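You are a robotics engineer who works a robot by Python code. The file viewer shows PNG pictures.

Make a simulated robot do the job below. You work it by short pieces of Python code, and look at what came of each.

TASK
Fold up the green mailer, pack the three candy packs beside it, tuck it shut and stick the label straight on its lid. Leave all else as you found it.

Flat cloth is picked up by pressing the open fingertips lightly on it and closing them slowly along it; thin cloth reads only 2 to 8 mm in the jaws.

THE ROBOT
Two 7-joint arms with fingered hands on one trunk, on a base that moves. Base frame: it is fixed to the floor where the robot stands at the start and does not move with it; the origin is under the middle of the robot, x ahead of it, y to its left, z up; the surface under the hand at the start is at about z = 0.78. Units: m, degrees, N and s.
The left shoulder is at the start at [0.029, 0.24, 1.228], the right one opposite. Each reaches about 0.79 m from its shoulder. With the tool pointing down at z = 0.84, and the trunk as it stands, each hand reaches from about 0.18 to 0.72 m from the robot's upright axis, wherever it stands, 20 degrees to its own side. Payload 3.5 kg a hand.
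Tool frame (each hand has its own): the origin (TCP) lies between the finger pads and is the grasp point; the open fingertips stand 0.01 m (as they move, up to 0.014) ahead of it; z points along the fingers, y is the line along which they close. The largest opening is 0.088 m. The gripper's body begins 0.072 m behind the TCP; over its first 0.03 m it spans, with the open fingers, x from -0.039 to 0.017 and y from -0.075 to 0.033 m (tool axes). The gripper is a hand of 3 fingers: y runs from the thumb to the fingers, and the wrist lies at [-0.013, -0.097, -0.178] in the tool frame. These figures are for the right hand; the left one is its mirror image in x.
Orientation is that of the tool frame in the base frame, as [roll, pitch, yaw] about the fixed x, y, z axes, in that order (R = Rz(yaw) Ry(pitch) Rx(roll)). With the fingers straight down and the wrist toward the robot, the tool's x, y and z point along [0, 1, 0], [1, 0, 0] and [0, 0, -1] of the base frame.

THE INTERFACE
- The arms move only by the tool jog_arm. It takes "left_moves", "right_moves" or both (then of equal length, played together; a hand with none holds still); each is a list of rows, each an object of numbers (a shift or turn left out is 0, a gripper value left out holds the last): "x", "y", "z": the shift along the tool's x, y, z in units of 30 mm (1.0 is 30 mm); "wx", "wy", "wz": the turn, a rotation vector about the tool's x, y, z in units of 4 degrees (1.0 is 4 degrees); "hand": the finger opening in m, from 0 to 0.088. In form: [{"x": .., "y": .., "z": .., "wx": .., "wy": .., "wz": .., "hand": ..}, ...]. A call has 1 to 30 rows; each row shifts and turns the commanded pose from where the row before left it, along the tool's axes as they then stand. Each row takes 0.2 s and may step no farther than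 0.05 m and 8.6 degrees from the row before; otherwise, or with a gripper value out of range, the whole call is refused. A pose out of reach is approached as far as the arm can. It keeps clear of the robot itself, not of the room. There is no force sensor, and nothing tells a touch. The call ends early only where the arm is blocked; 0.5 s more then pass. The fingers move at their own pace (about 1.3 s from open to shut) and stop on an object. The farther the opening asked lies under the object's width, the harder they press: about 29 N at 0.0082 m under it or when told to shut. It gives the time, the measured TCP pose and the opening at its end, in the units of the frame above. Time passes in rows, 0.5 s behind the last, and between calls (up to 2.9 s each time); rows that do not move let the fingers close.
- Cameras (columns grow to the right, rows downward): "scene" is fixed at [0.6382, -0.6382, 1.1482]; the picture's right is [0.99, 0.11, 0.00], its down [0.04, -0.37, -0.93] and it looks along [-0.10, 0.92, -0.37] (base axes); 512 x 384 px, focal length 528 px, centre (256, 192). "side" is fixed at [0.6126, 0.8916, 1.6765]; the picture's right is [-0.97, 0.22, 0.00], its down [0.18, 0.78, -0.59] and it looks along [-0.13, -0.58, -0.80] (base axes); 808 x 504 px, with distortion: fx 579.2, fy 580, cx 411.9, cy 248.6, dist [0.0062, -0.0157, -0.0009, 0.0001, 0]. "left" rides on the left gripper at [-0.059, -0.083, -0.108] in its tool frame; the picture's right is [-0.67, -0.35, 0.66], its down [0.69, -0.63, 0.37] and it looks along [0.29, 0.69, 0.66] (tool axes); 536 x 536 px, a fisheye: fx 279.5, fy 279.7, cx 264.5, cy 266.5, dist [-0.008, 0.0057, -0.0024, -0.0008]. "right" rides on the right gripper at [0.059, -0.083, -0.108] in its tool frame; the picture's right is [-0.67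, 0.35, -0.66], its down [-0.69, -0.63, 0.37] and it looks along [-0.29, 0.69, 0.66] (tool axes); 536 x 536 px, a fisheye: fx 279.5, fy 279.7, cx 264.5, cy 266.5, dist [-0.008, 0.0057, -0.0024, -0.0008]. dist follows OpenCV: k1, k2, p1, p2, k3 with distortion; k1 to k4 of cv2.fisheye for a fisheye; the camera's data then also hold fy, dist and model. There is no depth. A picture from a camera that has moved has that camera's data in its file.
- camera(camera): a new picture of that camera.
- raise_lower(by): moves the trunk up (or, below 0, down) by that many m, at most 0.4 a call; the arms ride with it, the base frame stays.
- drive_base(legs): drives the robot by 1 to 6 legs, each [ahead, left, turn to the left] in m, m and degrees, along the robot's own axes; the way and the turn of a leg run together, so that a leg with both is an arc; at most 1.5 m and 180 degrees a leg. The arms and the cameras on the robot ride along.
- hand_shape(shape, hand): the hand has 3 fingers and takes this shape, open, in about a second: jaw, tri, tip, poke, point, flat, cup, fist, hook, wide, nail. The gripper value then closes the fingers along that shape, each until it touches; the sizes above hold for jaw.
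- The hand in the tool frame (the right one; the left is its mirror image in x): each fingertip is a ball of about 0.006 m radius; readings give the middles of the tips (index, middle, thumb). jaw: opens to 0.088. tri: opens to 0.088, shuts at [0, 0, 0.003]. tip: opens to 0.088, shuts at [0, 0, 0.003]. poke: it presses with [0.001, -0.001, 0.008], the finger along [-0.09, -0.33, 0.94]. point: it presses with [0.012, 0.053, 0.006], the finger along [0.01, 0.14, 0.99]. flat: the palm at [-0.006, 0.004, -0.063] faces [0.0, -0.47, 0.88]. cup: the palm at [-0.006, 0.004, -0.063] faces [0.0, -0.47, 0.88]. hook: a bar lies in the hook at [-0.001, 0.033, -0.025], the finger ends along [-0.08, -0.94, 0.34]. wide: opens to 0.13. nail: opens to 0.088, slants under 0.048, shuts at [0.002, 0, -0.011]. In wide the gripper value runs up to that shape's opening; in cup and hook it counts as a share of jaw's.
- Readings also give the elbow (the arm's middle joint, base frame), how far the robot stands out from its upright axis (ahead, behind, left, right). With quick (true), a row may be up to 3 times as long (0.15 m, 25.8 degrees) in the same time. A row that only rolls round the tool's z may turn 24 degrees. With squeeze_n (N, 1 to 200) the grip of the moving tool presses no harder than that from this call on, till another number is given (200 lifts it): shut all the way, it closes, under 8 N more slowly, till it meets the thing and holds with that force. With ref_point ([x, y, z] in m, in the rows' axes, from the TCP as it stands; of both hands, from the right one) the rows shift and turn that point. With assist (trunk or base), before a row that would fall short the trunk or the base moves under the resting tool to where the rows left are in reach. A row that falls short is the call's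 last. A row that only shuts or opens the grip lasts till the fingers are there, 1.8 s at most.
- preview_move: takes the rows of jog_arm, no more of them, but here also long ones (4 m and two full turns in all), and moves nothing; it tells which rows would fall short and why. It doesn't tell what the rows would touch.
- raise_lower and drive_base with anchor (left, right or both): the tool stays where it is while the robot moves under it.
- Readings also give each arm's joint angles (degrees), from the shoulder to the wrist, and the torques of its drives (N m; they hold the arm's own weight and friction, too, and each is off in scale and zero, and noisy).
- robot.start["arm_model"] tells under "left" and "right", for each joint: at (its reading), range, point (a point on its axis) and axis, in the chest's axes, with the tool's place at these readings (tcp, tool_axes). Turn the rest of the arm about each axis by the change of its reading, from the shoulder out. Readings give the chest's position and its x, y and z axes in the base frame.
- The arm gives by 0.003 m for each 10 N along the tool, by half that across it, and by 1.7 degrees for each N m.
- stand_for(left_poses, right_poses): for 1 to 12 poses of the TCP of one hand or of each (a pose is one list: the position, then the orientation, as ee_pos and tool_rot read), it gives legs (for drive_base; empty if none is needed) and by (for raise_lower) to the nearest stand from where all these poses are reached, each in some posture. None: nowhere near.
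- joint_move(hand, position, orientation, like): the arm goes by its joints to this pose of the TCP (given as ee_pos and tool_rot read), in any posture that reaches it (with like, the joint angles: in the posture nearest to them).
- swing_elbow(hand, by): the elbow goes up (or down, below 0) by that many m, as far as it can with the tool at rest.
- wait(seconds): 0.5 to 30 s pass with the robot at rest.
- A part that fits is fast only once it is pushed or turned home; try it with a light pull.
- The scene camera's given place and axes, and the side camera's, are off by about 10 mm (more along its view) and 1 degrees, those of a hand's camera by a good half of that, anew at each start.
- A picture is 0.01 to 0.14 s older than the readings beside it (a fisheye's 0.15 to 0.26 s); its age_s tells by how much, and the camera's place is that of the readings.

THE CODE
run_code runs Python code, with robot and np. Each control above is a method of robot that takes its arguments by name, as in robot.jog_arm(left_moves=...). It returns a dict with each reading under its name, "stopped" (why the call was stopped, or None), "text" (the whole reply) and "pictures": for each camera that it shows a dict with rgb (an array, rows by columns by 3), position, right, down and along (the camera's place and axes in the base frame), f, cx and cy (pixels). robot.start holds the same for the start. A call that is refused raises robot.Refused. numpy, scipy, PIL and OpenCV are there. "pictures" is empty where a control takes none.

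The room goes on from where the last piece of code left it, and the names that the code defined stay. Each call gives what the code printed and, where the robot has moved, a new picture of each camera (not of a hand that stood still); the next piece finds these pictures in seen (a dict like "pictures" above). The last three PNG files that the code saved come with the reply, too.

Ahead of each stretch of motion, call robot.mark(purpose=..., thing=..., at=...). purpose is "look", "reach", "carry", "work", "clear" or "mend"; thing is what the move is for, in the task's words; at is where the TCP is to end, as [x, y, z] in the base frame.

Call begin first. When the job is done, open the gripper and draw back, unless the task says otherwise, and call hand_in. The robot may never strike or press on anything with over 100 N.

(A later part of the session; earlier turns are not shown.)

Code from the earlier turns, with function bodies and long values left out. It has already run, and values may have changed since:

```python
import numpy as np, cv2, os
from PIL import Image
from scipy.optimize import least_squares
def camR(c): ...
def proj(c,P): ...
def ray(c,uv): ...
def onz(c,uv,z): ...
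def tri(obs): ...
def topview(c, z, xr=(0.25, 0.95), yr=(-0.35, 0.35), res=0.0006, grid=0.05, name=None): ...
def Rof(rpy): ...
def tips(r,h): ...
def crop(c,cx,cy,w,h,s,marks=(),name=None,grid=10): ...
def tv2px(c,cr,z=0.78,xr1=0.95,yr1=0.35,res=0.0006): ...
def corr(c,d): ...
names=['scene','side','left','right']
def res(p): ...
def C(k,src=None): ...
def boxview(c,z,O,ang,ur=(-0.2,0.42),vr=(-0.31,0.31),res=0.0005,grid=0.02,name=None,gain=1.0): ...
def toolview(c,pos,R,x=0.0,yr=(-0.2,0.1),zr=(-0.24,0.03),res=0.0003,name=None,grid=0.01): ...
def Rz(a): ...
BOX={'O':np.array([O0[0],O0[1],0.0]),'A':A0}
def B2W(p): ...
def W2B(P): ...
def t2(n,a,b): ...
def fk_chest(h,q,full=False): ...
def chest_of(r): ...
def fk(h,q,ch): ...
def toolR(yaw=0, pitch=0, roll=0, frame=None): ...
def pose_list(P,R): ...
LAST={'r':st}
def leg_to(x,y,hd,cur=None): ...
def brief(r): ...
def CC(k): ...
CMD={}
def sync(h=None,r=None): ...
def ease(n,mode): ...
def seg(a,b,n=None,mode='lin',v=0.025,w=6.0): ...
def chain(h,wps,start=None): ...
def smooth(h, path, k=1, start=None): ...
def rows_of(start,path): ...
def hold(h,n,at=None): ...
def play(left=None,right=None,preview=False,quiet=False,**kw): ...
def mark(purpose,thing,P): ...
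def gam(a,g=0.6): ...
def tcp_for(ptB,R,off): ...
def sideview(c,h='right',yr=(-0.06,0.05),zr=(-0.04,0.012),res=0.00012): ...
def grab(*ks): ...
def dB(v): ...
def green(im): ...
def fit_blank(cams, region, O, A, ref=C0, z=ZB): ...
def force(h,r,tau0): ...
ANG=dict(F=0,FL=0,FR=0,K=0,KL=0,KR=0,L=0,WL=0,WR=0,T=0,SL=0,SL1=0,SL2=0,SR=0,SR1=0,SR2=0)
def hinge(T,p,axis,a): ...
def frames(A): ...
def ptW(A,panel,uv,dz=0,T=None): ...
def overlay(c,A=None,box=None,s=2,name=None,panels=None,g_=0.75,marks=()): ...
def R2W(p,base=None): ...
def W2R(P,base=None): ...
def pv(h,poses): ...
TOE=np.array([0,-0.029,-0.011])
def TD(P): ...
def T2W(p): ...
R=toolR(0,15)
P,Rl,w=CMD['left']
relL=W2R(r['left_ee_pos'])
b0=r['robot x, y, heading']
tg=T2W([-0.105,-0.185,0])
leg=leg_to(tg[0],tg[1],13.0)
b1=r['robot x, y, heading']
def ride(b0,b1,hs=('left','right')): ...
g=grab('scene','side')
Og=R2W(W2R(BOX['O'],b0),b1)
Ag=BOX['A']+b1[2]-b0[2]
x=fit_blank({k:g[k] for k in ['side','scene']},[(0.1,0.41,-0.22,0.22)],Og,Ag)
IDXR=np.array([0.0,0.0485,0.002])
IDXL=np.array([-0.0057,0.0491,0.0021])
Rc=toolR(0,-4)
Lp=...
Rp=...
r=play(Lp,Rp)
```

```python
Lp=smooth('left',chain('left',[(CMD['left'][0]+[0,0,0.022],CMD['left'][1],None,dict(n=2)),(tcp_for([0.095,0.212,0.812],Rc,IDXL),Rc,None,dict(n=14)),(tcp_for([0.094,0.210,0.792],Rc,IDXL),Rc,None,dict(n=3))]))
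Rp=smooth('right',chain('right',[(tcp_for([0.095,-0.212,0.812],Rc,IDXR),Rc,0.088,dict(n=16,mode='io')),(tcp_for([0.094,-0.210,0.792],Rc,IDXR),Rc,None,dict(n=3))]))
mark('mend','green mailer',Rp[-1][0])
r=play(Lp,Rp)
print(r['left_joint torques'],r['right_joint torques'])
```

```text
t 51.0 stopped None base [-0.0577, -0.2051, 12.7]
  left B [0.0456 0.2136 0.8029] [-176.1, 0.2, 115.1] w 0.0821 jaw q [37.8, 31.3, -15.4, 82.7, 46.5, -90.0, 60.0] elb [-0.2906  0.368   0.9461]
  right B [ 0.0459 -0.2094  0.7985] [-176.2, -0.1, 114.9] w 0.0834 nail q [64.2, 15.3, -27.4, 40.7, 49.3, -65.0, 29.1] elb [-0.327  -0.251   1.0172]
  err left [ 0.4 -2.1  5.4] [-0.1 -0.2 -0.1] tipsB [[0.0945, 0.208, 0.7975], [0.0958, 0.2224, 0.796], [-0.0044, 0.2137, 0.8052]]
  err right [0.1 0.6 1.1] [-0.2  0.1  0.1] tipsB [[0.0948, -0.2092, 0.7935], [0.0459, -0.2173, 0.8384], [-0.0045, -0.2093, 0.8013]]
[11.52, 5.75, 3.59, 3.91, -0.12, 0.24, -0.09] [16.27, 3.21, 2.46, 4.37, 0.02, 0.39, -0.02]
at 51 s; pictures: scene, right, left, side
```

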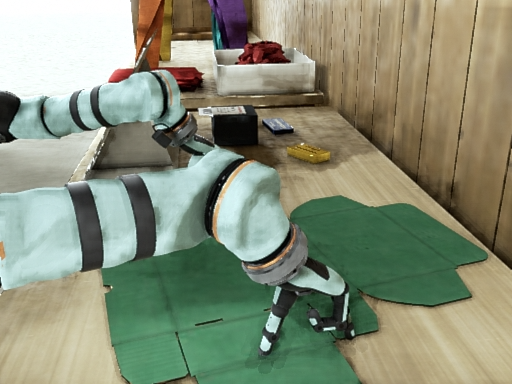

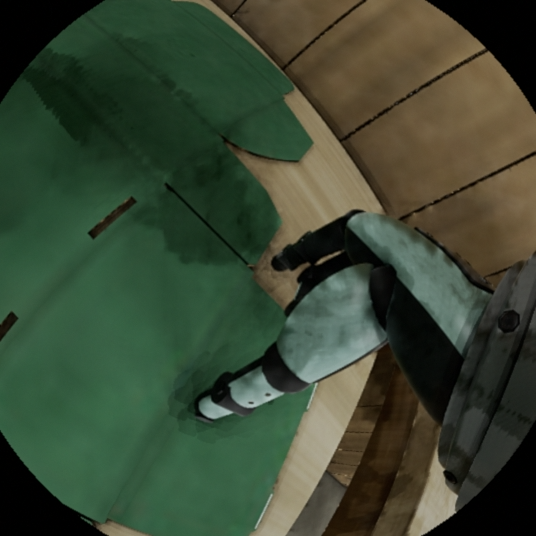

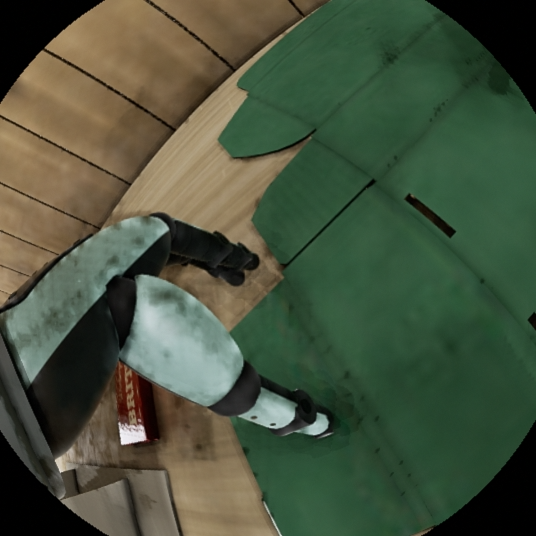

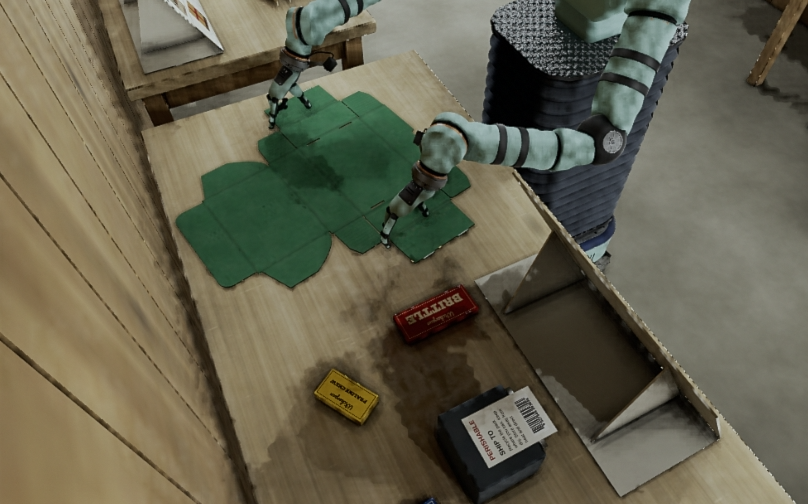

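```python
sync()
def boxpose(d,s,A): return {'O':T2W([d,s,0]),'A':A}
def inbox(bx,ptB,ypr,off):
    R=toolR(*ypr,frame=bx['A']); return bx['O']+Rz(bx['A'])@np.array(ptB,float)-R@np.array(off),R
B0=dict(BOX); B1=boxpose(0.3465,-0.19,13.0)
Lp=chain('left',[(*inbox(B0,[0.091,0.2065,0.7863],(0,-4,6),IDXL),None,dict(n=3))])
Rp=chain('right',[(*inbox(B0,[0.091,-0.207,0.7863],(0,-4,0),IDXR),None,dict(n=3))])
for t in ease(14,'io'):
    bx={'O':B0['O']+(B1['O']-B0['O'])*t,'A':B0['A']+(B1['A']-B0['A'])*t}
    uu=0.091-0.007*min(1,t*10)
    Lp.append([*inbox(bx,[uu,0.205,0.7863],(0,-4,6),IDXL),0.088]); Rp.append([*inbox(bx,[uu,-0.207,0.7863],(0,-4,0),IDXR),0.088])
mark('carry','green mailer',Rp[-1][0])
r=play(Lp,Rp)
g=grab('scene','side')
x=fit_blank({k:g[k] for k in ['side','scene']},[(0.1,0.41,-0.22,0.22)],B1['O'],B1['A']); print(x,TD([x[0],x[1],0]))
```

```text
t 55.0 stopped None base [-0.0577, -0.2051, 12.7]
  left B [-0.0836  0.1595  0.7958] [-176.2, -6.2, 103.3] w 0.0804 jaw q [23.9, 27.0, -22.4, 110.4, 42.9, -106.5, 66.3] elb [-0.3571  0.3698  0.8971]
  right B [-0.1711 -0.2507  0.792 ] [-175.9, -0.1, 103.1] w 0.0861 nail q [23.4, 32.4, -22.0, 109.9, 48.3, -97.7, 65.0] elb [-0.5199 -0.3468  0.9083]
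  err left [-1.  -0.1  3.4] [-0.2  0.2 -0.3] tipsB [[-0.0368, 0.1447, 0.7899], [-0.0327, 0.1589, 0.7905], [-0.1326, 0.1696, 0.798]]
  err right [-2.6 -2.2  0.3] [ 0.1  0.1 -0.1] tipsB [[-0.1244, -0.2592, 0.7871], [-0.1725, -0.2584, 0.8319], [-0.2204, -0.2402, 0.7951]]
[ 0.3952 -0.0903 16.3252] [ 0.3647 -0.1769  0.    ]
at 56 s; pictures: scene, right, left, side
```

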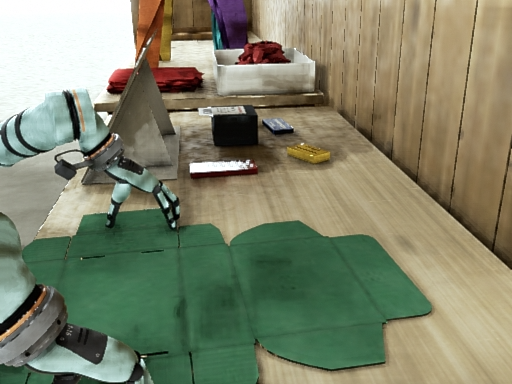

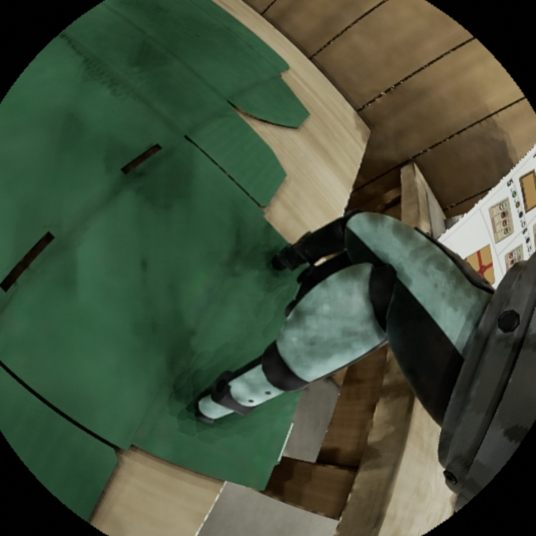

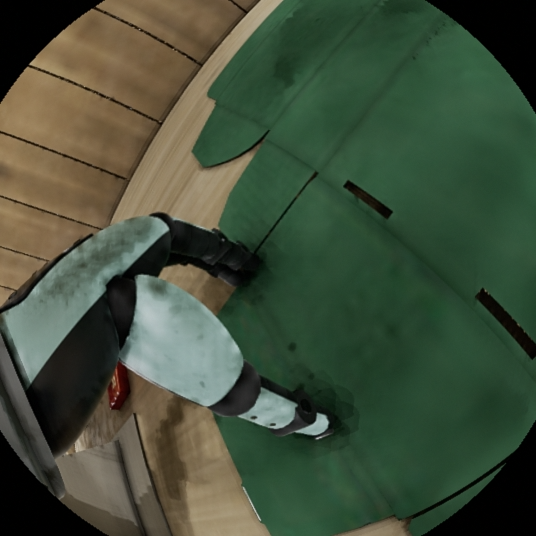

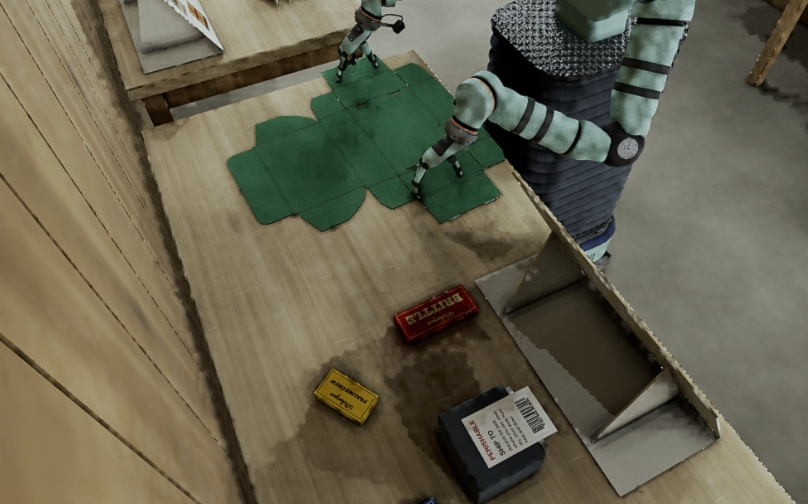

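```python
BOX['O']=np.array([x[0],x[1],0]); BOX['A']=x[2]
print('edge d at v=.09',TD(B2W([-0.1555,0.09,0])))
Lp=chain('left',[(CMD['left'][0]+dB([-0.02,-0.01,0.035]),CMD['left'][1],None,dict(n=3))])
Rp=chain('right',[(CMD['right'][0]+dB([0,0.015,0.025]),CMD['right'][1],None,dict(n=3))])
mark('clear','green mailer',Lp[-1][0])
r=play(Lp,Rp,quiet=True)
mark('reach','green mailer front wall',B2W([-0.15,0.07,0.79]))
r=robot.hand_shape(shape='nail',hand='left'); LAST['r']=r; sync()
TOEL=np.array([0.0005,-0.0295,-0.011])
R=toolR(-45,19)
Lp=smooth('left',chain('left',[(tcp_for([-0.168,0.10,0.815],R,TOEL),R,0.046,dict(n=12,mode='in')),(tcp_for([-0.170,0.095,0.785],R,TOEL),R,0.046,dict(n=4,mode='out'))]))
Rh=toolR(88,1)
Rp=smooth('right',chain('right',[(B2W([-0.005,-0.06,0.815]),Rh,None,dict(n=12)),(B2W([-0.005,-0.055,0.795]),Rh,None,dict(n=2)),(B2W([-0.005,-0.055,0.785]),Rh,None,dict(n=2))]))
r=play(Lp,Rp); print(r['left_fingertips'],r['left_joint torques'],r['right_joint torques'])
g=grab('left','right','side')
Image.fromarray(overlay(g['left'],box=(150,230,450,500),s=3,panels=['F','FL','B'],marks=tips(r,'left'))).save('a.png')
```

```text
edge d at v=.09 [ 0.2043 -0.0961  0.    ]
t 64.5 stopped None base [-0.0577, -0.2051, 12.7]
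  left B [-0.1507  0.0743  0.7836] [161.1, -0.2, 61.4] w 0.0486 nail q [0.8, 38.9, -43.5, 133.0, 18.3, -52.6, 34.8] elb [-0.401   0.4337  0.9055]
  right B [-0.0022 -0.0543  0.7887] [179.6, 0.1, -165.5] w 0.088 nail q [44.4, 26.3, -37.6, 85.0, 96.0, -86.7, -25.0] elb [-0.2238 -0.3213  0.9476]
  err left [-2.6  1.9 -0.6] [ 0.1  0.2 -0. ] tipsB [[-0.1337, 0.0568, 0.802], [-0.1565, 0.0912, 0.8209], [-0.1742, 0.0956, 0.784]]
  err right [2.8 0.7 3.7] [ 0.6 -0.1 -0.2] tipsB [[0.0003, -0.0044, 0.7867], [0.0054, -0.0575, 0.8285], [-0.0027, -0.105, 0.7875]]
[[-0.0003, 0.029, -0.0095], [0.008, -0.0032, -0.0405], [-0.0015, -0.0299, -0.0107]] [2.23, 2.55, 1.97, 4.97, -0.08, 0.35, -0.02] [6.68, 4.15, 0.88, 1.0, -0.63, -0.69, -0.03]
at 65 s; pictures: scene, right, left, side, a.png
```

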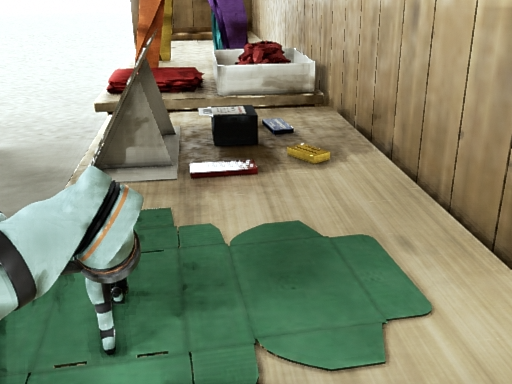

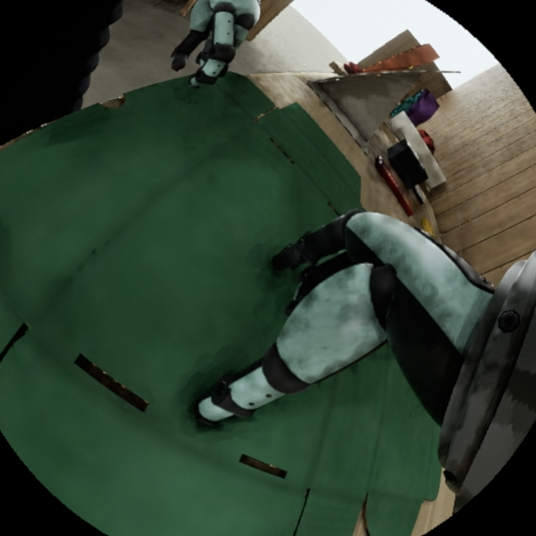

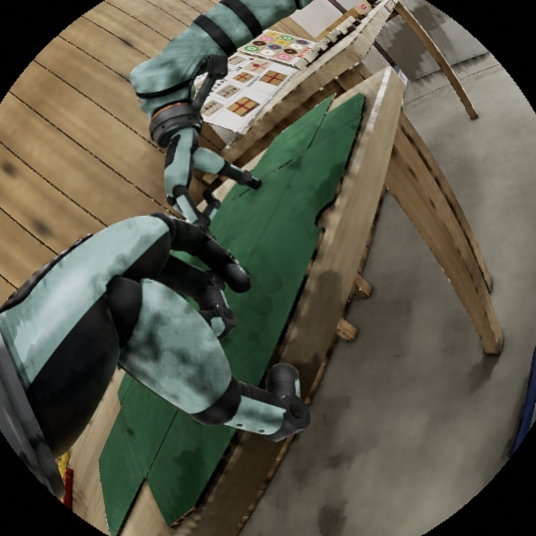

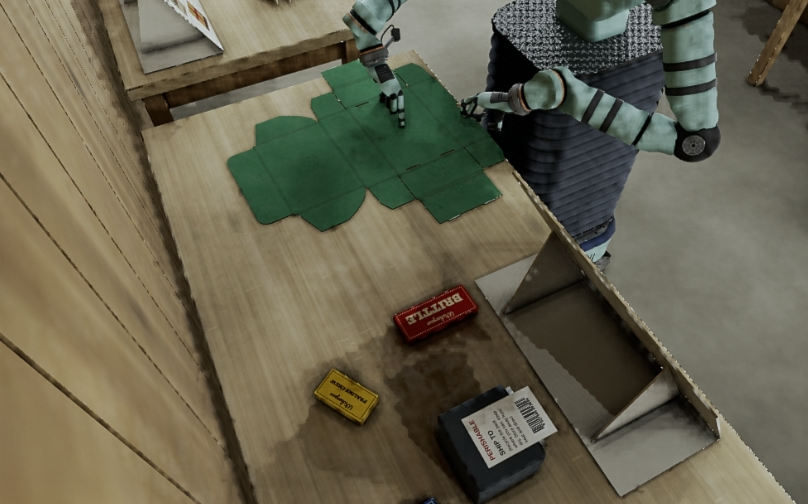

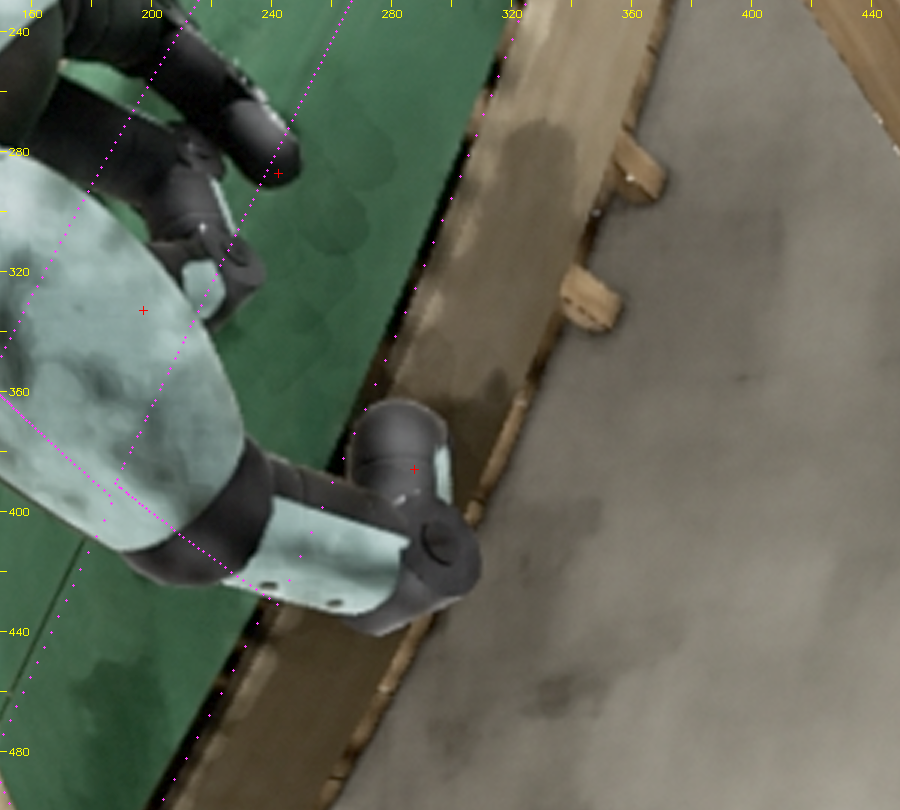

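```python
def resync(h):
    r=LAST['r']; CMD[h][0]=np.array(r[h+'_ee_pos'],float); CMD[h][1]=Rof(r[h+'_tool_rot'])
resync('left')
TOEL=np.array([-0.0005,-0.0275,-0.011])
R=toolR(-45,19)
def fw(th,r_,v=0.095):
    t=np.radians(th); return [(-81-r_*np.cos(t)-8*np.sin(t))/1000,v,(781.8+r_*np.sin(t)-8*np.cos(t))/1000]
Lp=chain('left',[(tcp_for([-0.167,0.095,0.7735],R,TOEL),R,None,dict(n=2)),(tcp_for([-0.1565,0.095,0.773],R,TOEL),R,None,dict(n=2))])
for th,r_ in [(3,75.5),(8,74),(14,71),(21,68),(30,66),(40,64),(50,63),(60,62),(70,61),(80,60),(90,60),(99,60),(107,60),(113,60),(117,60)]:
    Lp.append([tcp_for(fw(th,r_),R,TOEL),R,0.046])
P,Rh,w=CMD['right']; Rp=chain('right',[(P+[0,0,-0.0015],Rh,None,dict(n=2))])
mark('work','green mailer front wall',Lp[-1][0])
r=play(Lp,Rp); print(r['left_fingertips'],r['left_joint torques'],r['right_joint torques'])
g=grab('left','right','side')
ANG['F']=117
a=overlay(g['right'],box=(0,0,450,400),s=2,panels=['F','FL','FR','B'],marks=tips(r,'left'))
b=overlay(g['side'],box=(300,40,525,220),s=4,panels=['F','FL','FR','B'])
Image.fromarray(np.vstack([a,b])).save('a.png')
```

```text
t 68.6 stopped None base [-0.0577, -0.2051, 12.7]
  left B [-0.0386  0.0723  0.8389] [161.0, 0.4, 61.0] w 0.0469 nail q [22.4, 42.4, -38.6, 124.9, 40.8, -57.9, 37.1] elb [-0.2828  0.431   0.931 ]
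  right B [-0.001  -0.0538  0.7883] [-179.7, 0.3, -165.8] w 0.0741 nail q [44.8, 26.1, -37.8, 84.8, 95.7, -86.8, -24.6] elb [-0.2209 -0.3211  0.9466]
  err left [ 1.  -2.1  1.5] [ 0.  -0.5  0.2] tipsB [[-0.0216, 0.0549, 0.8573], [-0.0441, 0.0896, 0.8761], [-0.0622, 0.0937, 0.8397]]
  err right [4.  1.2 4.8] [ 1.3 -0.3  0.1] tipsB [[0.0001, -0.0043, 0.7864], [0.0065, -0.0564, 0.8282], [-0.0022, -0.1029, 0.7878]]
[[-0.0003, 0.029, -0.0095], [0.008, -0.0032, -0.0405], [-0.0017, -0.0298, -0.0111]] [6.53, 4.59, 4.7, 2.11, -0.86, -0.12, -0.22] [4.45, 3.27, -1.08, 0.26, -0.34, -0.95, 0.0]
at 70 s; pictures: scene, right, left, side, a.png
```

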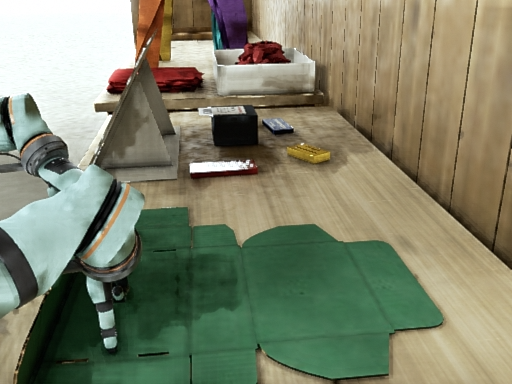

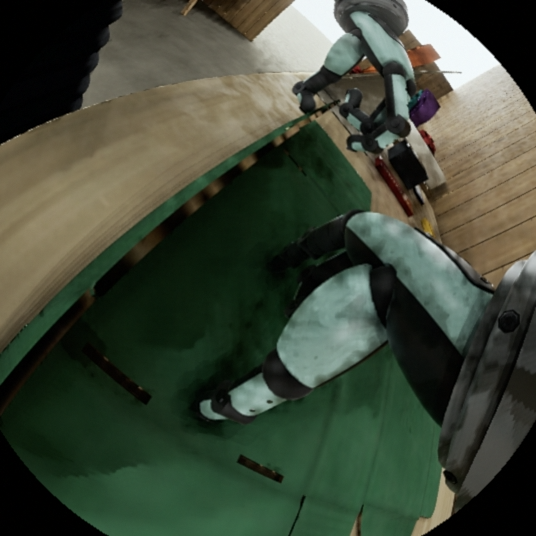

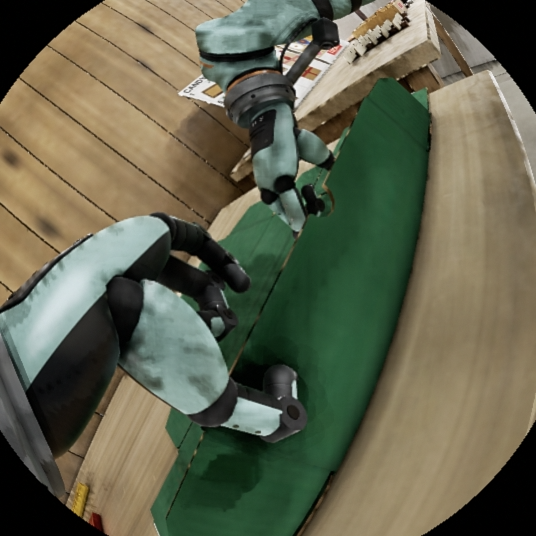

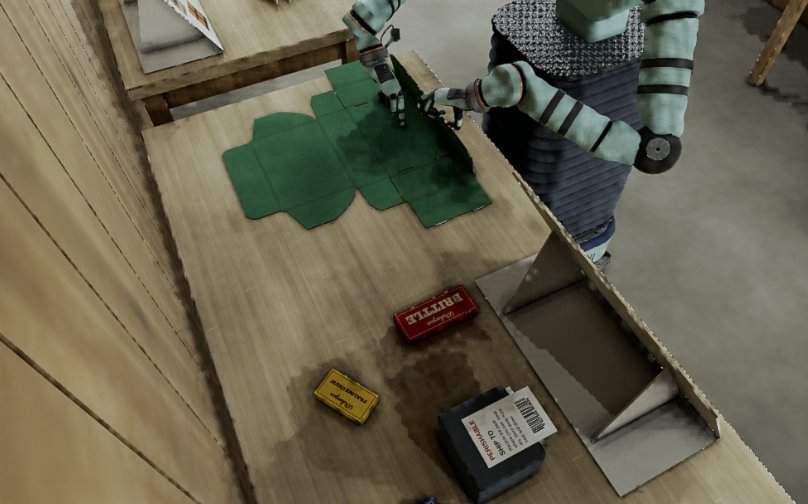

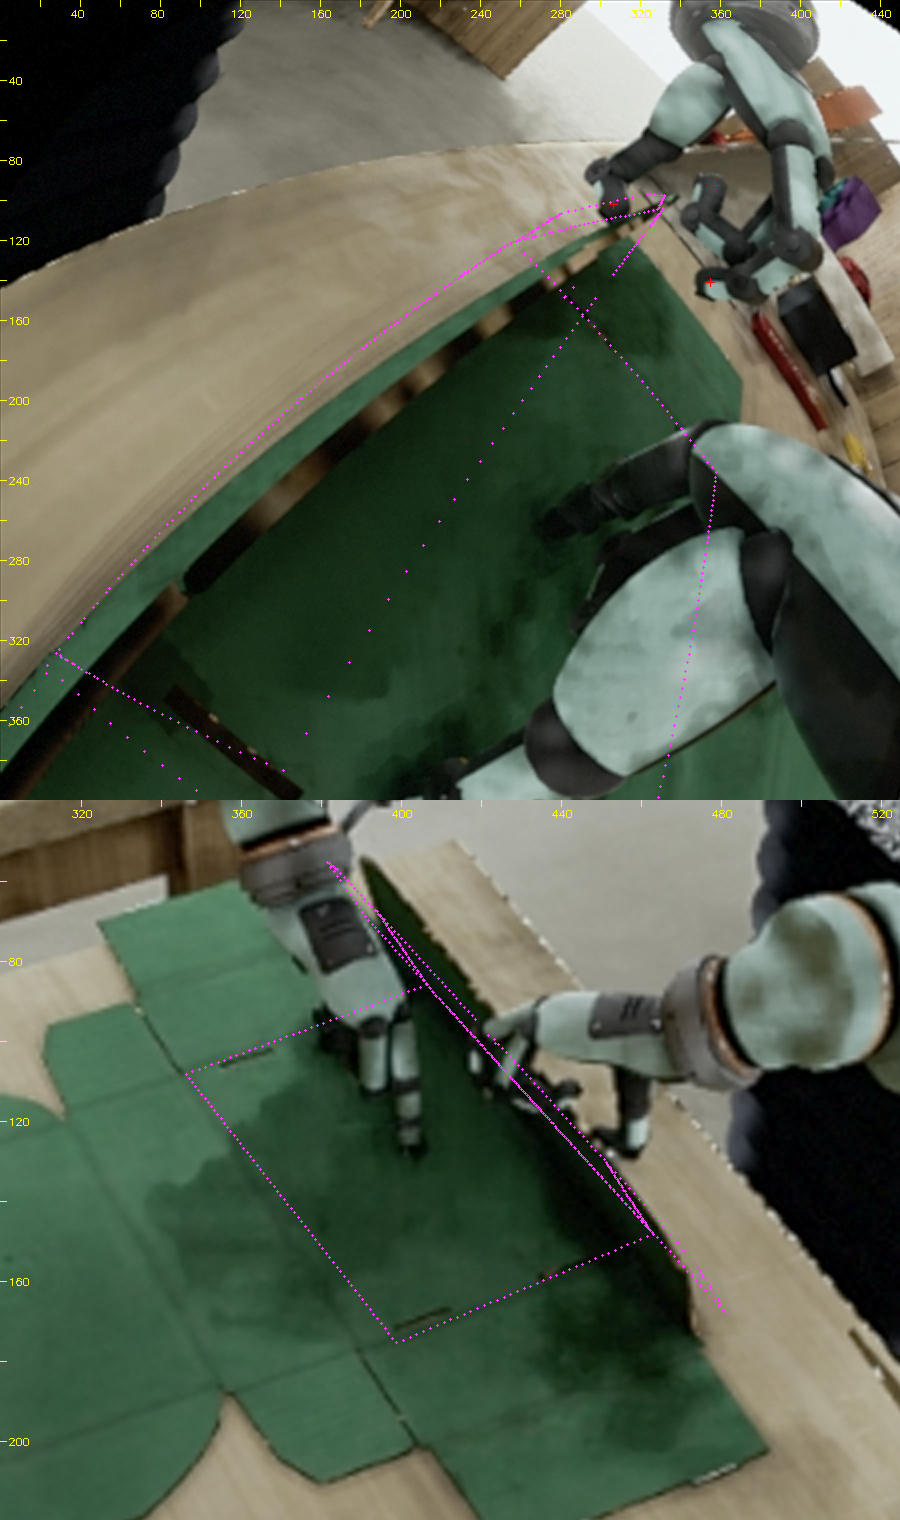

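```python
g={k:CC(k) for k in names}
x=fit_blank({k:g[k] for k in ['side','scene']},[(0.1,0.41,-0.22,0.22)],BOX['O'],BOX['A']-4); print(x,TD([x[0],x[1],0]))
BOX['O']=np.array([x[0],x[1],0]); BOX['A']=x[2]
print(W2B(tips(LAST['r'],'left')),W2B(tips(LAST['r'],'right')))
def fit_ang(keys,obs,A=None,pose=False):
    # obs: (camera, panel, (u,v), pixel)
    A=dict(A or ANG); Bs=dict(BOX)
    def f(x):
        for k,v in zip(keys,x): A[k]=v
        if pose: BOX['O']=np.array([x[-3],x[-2],0]); BOX['A']=x[-1]
        T=frames(A); return np.concatenate([proj(c,ptW(A,p,uv,T=T))-np.array(px) for c,p,uv,px in obs])
    x0=[A[k] for k in keys]+([Bs['O'][0],Bs['O'][1],Bs['A']] if pose else [])
    s=least_squares(f,x0,x_scale=[1]*len(keys)+([.001,.001,.5] if pose else [])); e=f(s.x); out=dict(BOX); BOX.update(Bs)
    print({k:round(v,1) for k,v in zip(keys,s.x)},np.round(e,1)); return (A,out) if pose else A
ANG['F']=105
a=overlay(g['left'],box=(130,50,530,536),s=2,panels=['F','FL','FR','B'])
Image.fromarray(a).save('a.png')
```

```text
[ 0.4039 -0.0856 12.2462] [ 0.3743 -0.1743  0.    ]
[[-0.035   0.0505  0.8573]
 [-0.0599  0.0835  0.8761]
 [-0.0782  0.0863  0.8397]] [[-0.0091 -0.007   0.7864]
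 [ 0.0009 -0.0586  0.8282]
 [-0.0044 -0.1056  0.7878]]
at 70 s; pictures: a.png
```

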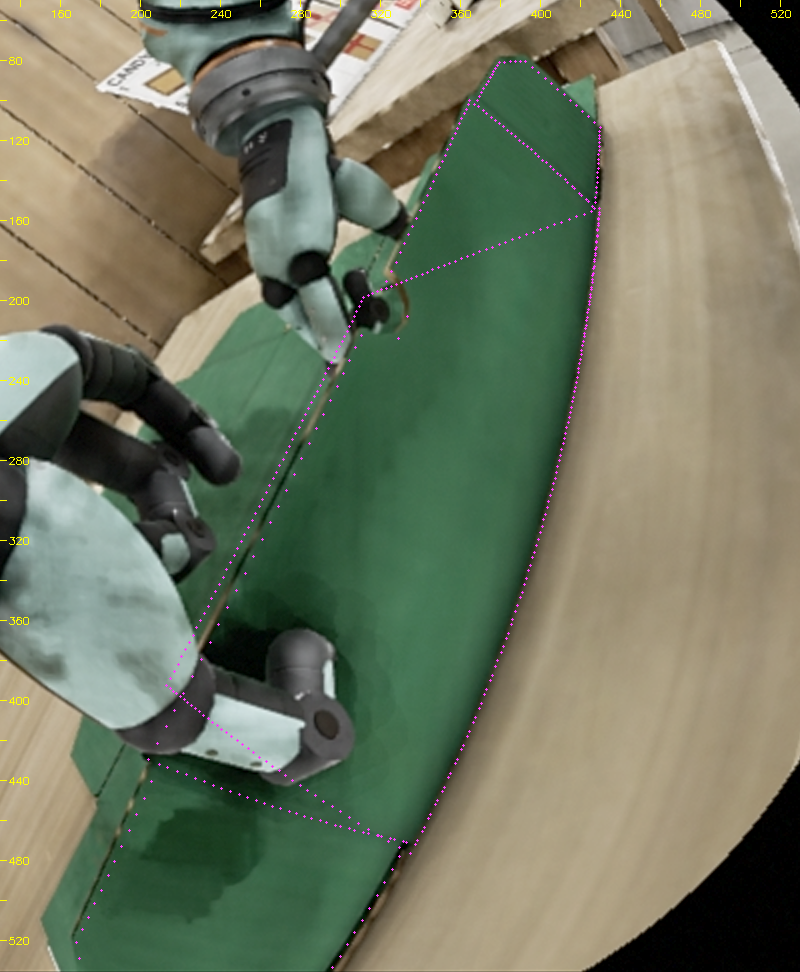

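```python
LOG=[]
P,Rh,w=CMD['right']; Rp=chain('right',[(P+[0,0,-0.003],Rh,None,dict(n=2))])
P,R,w=CMD['left']
Lp=hold('left',1)+chain('left',[(P+dB([0.010,-0.004,-0.0015]),R,None,dict(n=2)),(P+dB([0.021,-0.008,-0.005]),R,None,dict(n=2))])
mark('work','green mailer front wall',Lp[-1][0])
r=play(Lp,Rp); print(r['left_joint torques'],r['right_joint torques']); rA=r
gA=grab('left','side','scene')
P,R,w=CMD['left']
Lp=smooth('left',chain('left',[(P+dB([-0.03,0.005,0.003]),R,None,dict(n=3)),(P+dB([-0.06,0.05,-0.005]),R,None,dict(n=4,mode='out'))]))
mark('reach','green mailer left front ear',Lp[-1][0])
r=play(Lp); print(r['left_joint torques'])
g=grab('left','side','scene','right')
x=fit_blank({k:g[k] for k in ['side','scene']},[(0.1,0.41,-0.22,0.22)],BOX['O'],BOX['A']); print(x,TD([x[0],x[1],0]))
BOX['O']=np.array([x[0],x[1],0]); BOX['A']=x[2]
ANG['F']=122; a=overlay(gA['left'],box=(130,30,530,536),s=1.5,panels=['F','FL','FR'])
ANG['F']=90; b=overlay(g['left'],box=(100,30,500,536),s=1.5,panels=['F','FL','FR'])
Image.fromarray(np.hstack([a,b])).save('a.png')
```

```text
t 72.6 stopped None base [-0.0576, -0.2051, 12.7]
  left B [-0.0334  0.0596  0.834 ] [160.9, 0.4, 61.0] w 0.0472 nail q [25.6, 40.5, -39.4, 120.2, 41.4, -56.6, 35.7] elb [-0.3075  0.3923  0.9308]
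  right B [-0.0061 -0.0548  0.7893] [179.2, 0.4, -165.5] w 0.072 nail q [44.4, 26.1, -37.4, 84.7, 96.3, -86.4, -25.8] elb [-0.2075 -0.3378  0.9473]
  err left [-0.1 -1.1  1.6] [-0.1 -0.5  0.2] tipsB [[-0.0153, 0.0434, 0.8525], [-0.0402, 0.0765, 0.8712], [-0.0566, 0.0801, 0.8348]]
  err right [4.5 3.1 8.8] [ 0.2 -0.4 -0.2] tipsB [[-0.0077, -0.0094, 0.7861], [0.0016, -0.0577, 0.8291], [-0.0043, -0.105, 0.7887]]
[8.38, 4.1, 4.54, 2.92, -0.47, 0.44, -0.16] [-0.3, 3.97, -3.77, -1.31, -1.1, -1.94, 0.06]
t 76.2 stopped None base [-0.0576, -0.2051, 12.7]
  left B [-0.0901  0.1102  0.826 ] [160.8, 0.3, 60.8] w 0.0472 nail q [12.9, 50.5, -35.9, 130.4, 38.6, -50.0, 34.1] elb [-0.3696  0.4405  0.9514]
  right B [-0.0062 -0.0548  0.7894] [179.2, 0.3, -165.5] w 0.072 nail q [44.4, 26.1, -37.4, 84.8, 96.3, -86.4, -25.6] elb [-0.2075 -0.3378  0.9473]
  err left [ 3.3 -0.4 -1.4] [-0.2 -0.5  0.4] tipsB [[-0.072, 0.094, 0.8445], [-0.0969, 0.1272, 0.8632], [-0.1139, 0.1315, 0.8264]]
[5.02, 4.93, 3.51, 3.77, -0.01, 0.31, 0.01]
[ 0.4039 -0.0856 12.239 ] [ 0.3743 -0.1743  0.    ]
at 78 s; pictures: scene, left, side, a.png
```

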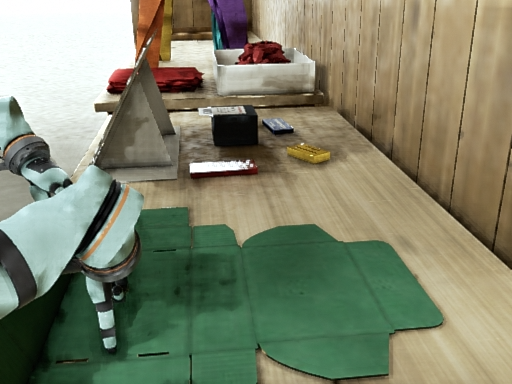

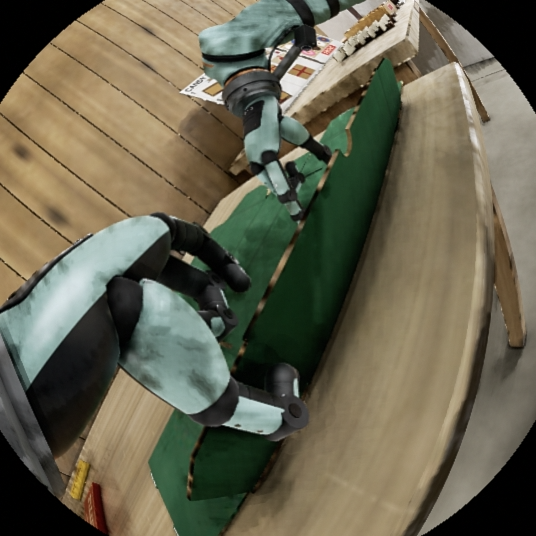

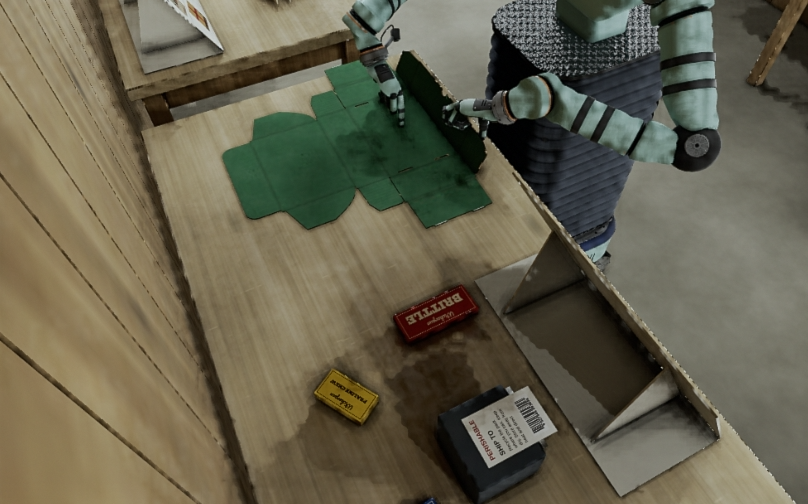

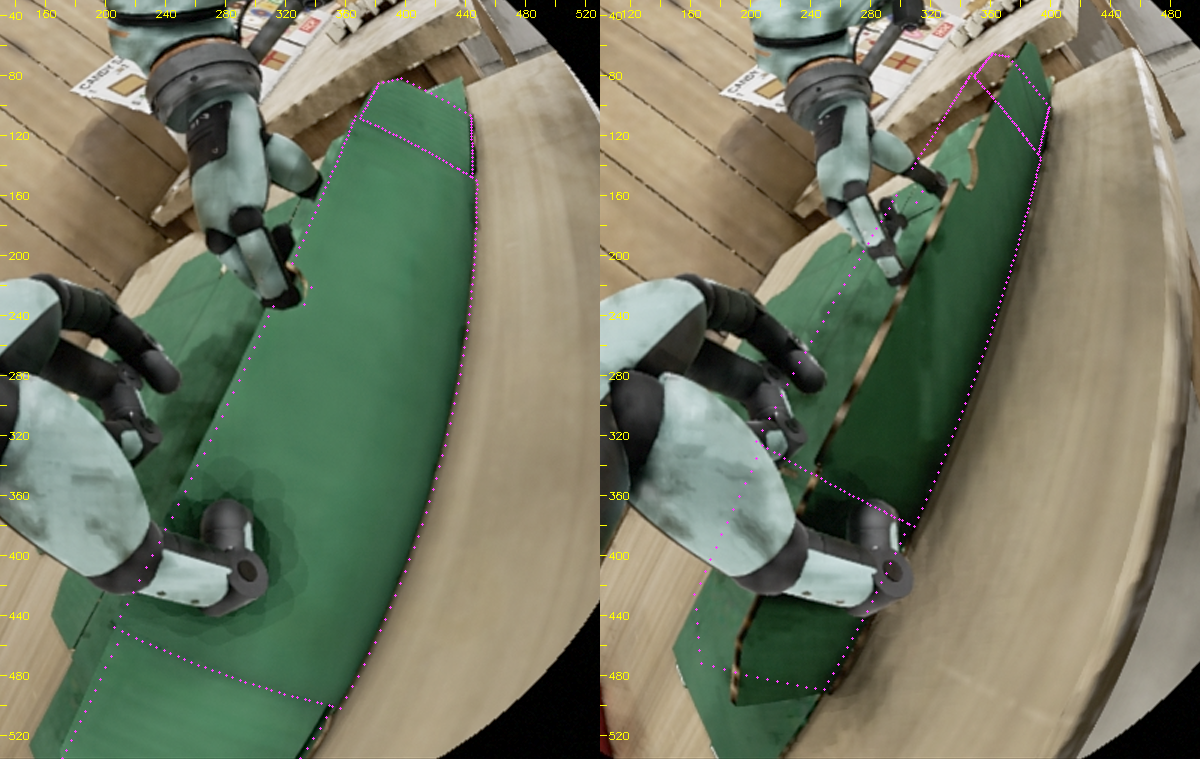

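```python
g={k:CC(k) for k in ['left','side','scene']}
A1=fit_ang(['F'],[(g['left'],'F',(-155.5,-10),(348.5,141)),(g['left'],'F',(-155.5,10),(341,153)),(g['left'],'FL',(-137,199),(189.5,500)),(g['left'],'FR',(-137,-199),(387,58))])
ANG.update(A1)
a=overlay(g['left'],box=(130,30,430,536),s=1.5,panels=['F','FL','FR'])
b=overlay(g['side'],box=(360,30,540,200),s=4,panels=['F','FL','FR'])
Image.fromarray(np.hstack([a[:680],b])).save('a.png')
```

```text
{'F': np.float64(65.9)} [ -0.9 -10.9  -2.1  -4.4   1.    0.7   2.7   3.7]
at 78 s; pictures: a.png
```

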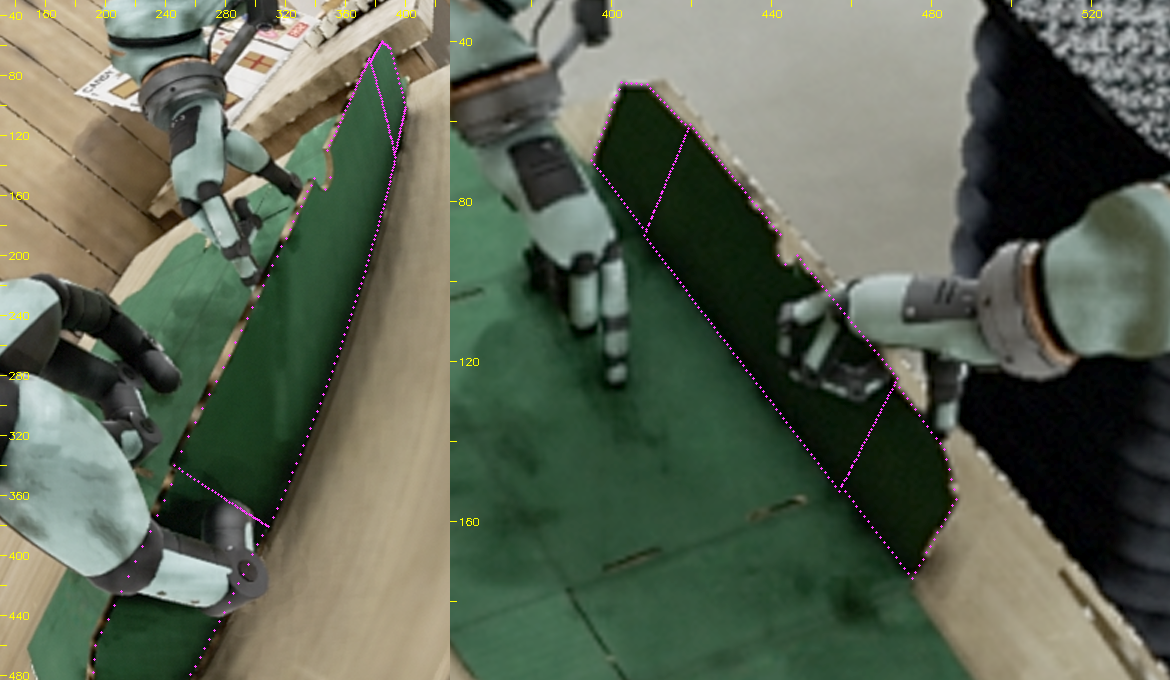

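```python
Rh=toolR(90,1)
P,_,w=CMD['right']
Rp=smooth('right',chain('right',[(P+[0,0,0.016],Rh,None,dict(n=2)),(B2W([0.042,-0.05,0.797]),Rh,None,dict(n=2)),(B2W([0.045,-0.05,0.7815]),Rh,None,dict(n=2))]))
R=toolR(-45,19)
Lp=smooth('left',chain('left',[(tcp_for([-0.124,0.10,0.830],R,TOEL),R,None,dict(n=3)),(tcp_for([-0.120,0.08,0.834],R,TOEL),R,None,dict(n=3))]))
for th in (70,80,91,102,113,124,134,143,150,155,158,158):
    Lp.append([tcp_for(fw(th,62,0.078),R,TOEL),R,0.046])
mark('work','green mailer front wall',Lp[-1][0])
r=play(Lp,Rp); print(r['left_joint torques'],r['right_joint torques'])
g=grab('left','side','scene')
x=fit_blank({k:g[k] for k in ['side','scene']},[(0.1,0.41,-0.22,0.22)],BOX['O'],BOX['A']); print(x,TD([x[0],x[1],0]),W2B([x[0],x[1],0]))
BOX['O']=np.array([x[0],x[1],0]); BOX['A']=x[2]
ANG['F']=157
a=overlay(g['left'],box=(130,30,500,536),s=1.3,panels=['F','FL','FR'])
b=overlay(g['side'],box=(340,40,520,200),s=4,panels=['F','FL','FR'])
Image.fromarray(np.hstack([a[:640],b])).save('a.png')
```

```text
t 83.2 stopped None base [-0.0577, -0.2051, 12.7]
  left B [-0.0076  0.0584  0.8195] [161.3, 0.2, 57.3] w 0.0467 nail q [31.2, 41.3, -42.6, 111.4, 47.4, -49.1, 27.5] elb [-0.2834  0.3931  0.9443]
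  right B [ 0.0486 -0.05    0.7884] [179.5, 0.6, -167.9] w 0.082 nail q [52.0, 21.1, -35.9, 67.7, 97.0, -84.7, -33.0] elb [-0.1815 -0.3042  0.9719]
  err left [-2.3  1.   8.5] [ 0.3 -0.2 -0.1] tipsB [[0.0096, 0.041, 0.8378], [-0.0132, 0.0755, 0.8568], [-0.031, 0.0797, 0.8217]]
  err right [ 3.6 -0.   6.9] [ 0.5 -0.6  0.1] tipsB [[0.0491, 0.0001, 0.7875], [0.056, -0.053, 0.8283], [0.0514, -0.1008, 0.7874]]
[4.72, 4.75, 1.4, -3.6, -1.13, -1.2, -0.42] [6.28, 1.41, -0.67, 0.97, 0.02, -0.7, 0.03]
[ 0.4112 -0.083  10.3921] [ 0.382  -0.1733  0.    ] [0.0077 0.001  0.    ]
at 85 s; pictures: scene, right, left, side, a.png
```

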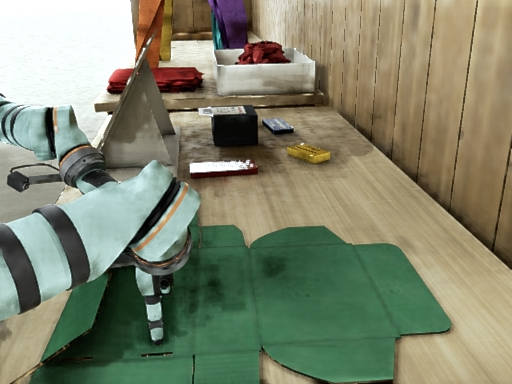

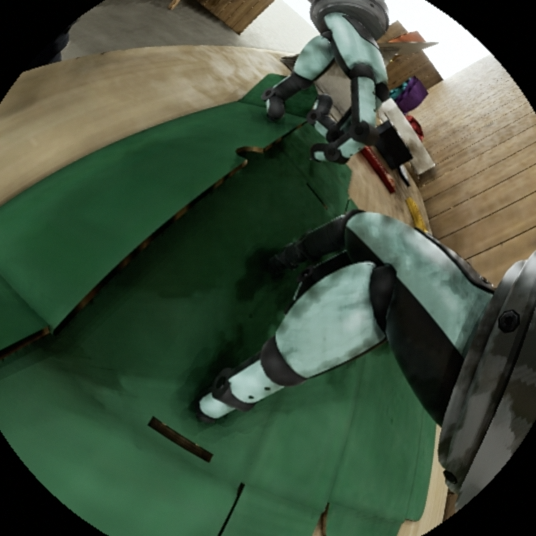

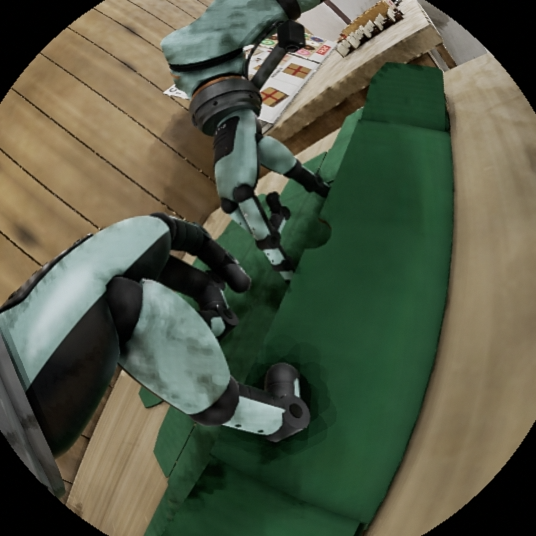

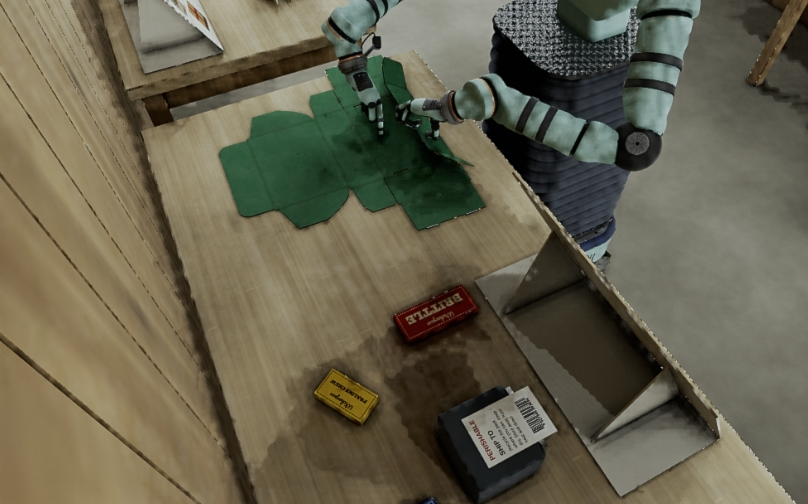

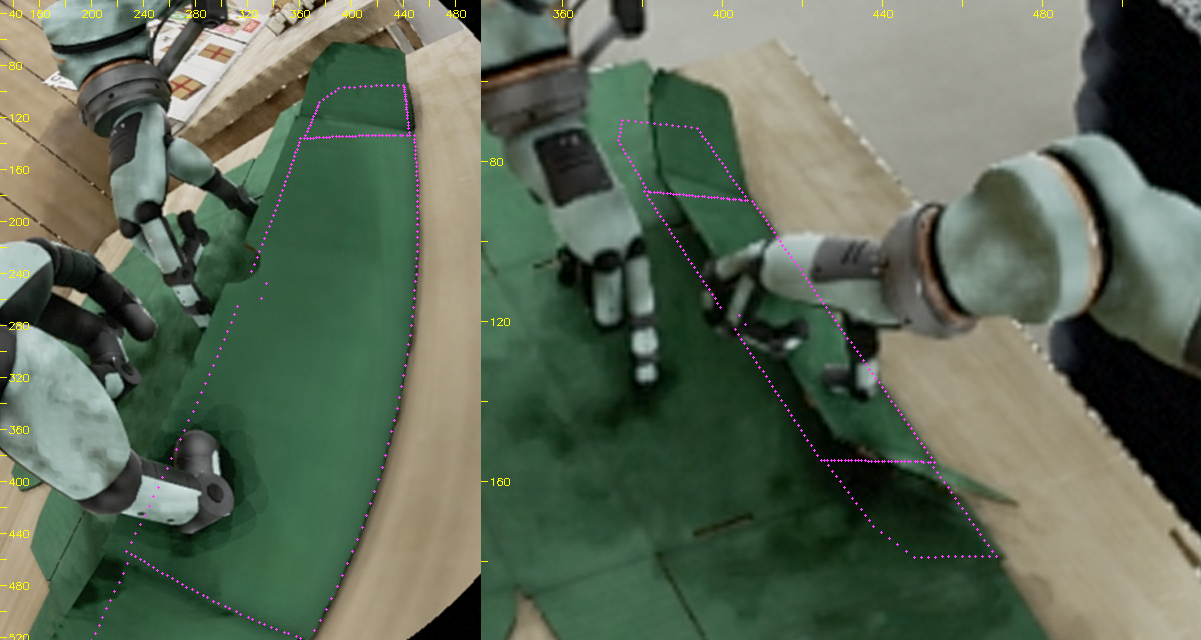

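```python
g={k:CC(k) for k in names}
A1=fit_ang(['F','FL','FR'],[(g['side'],'FL',(-84,199),(473.5,165.5)),(g['side'],'FR',(-137,-199),(383,57)),(g['left'],'F',(-155.5,122),(211,455)),(g['right'],'F',(-155.5,-122),(50,331)),(g['right'],'F',(-155.5,-10),(247,163))],A=dict(ANG,F=145,FL=-25,FR=-25))
R=toolR(-45,19)
Lp=[]
for th in (138,125,110,95,82):
    Lp.append([tcp_for(fw(th,60,0.08+(138-th)*0.0003),R,TOEL),R,0.046])
Lp+=chain('left',[(tcp_for([-0.128,0.13,0.832],R,TOEL),R,None,dict(n=3,mode='out'))],start=Lp[-1])
mark('reach','green mailer left front ear',Lp[-1][0])
r=play(smooth('left',Lp)); print(r['left_joint torques'])
g=grab('left','side','scene')
ANG.update(F=85,FL=-10,FR=-10)
a=overlay(g['left'],box=(130,30,500,536),s=1.3,panels=['F','FL','FR'])
b=overlay(g['side'],box=(340,40,520,200),s=4,panels=['F','FL','FR'])
Image.fromarray(np.hstack([a[:640],b])).save('a.png')
```

```text
{'F': np.float64(144.5), 'FL': np.float64(-22.2), 'FR': np.float64(-19.7)} [ 1.7  0.7  0.   0.  -1.3  2.  -0.   1.4 -4.6 -1.4]
t 88.6 stopped None base [-0.0577, -0.2051, 12.7]
  left B [-0.1036  0.1093  0.8301] [161.0, 0.1, 55.1] w 0.0489 nail q [16.3, 55.9, -38.0, 129.2, 45.7, -43.8, 27.1] elb [-0.3796  0.4475  0.9755]
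  right B [ 0.0417 -0.0473  0.7907] [179.1, 0.2, -167.9] w 0.0739 nail q [52.0, 21.2, -35.8, 68.2, 97.6, -85.0, -32.4] elb [-0.1808 -0.3141  0.9645]
  err left [ 3.1 -0.1 -0.5] [ 0.  -0.2  0.2] tipsB [[-0.0867, 0.0919, 0.8485], [-0.1093, 0.1265, 0.8673], [-0.126, 0.1321, 0.83]]
[5.32, 6.33, 3.67, 3.48, 0.04, 0.41, -0.07]
at 90 s; pictures: scene, left, side, a.png
```

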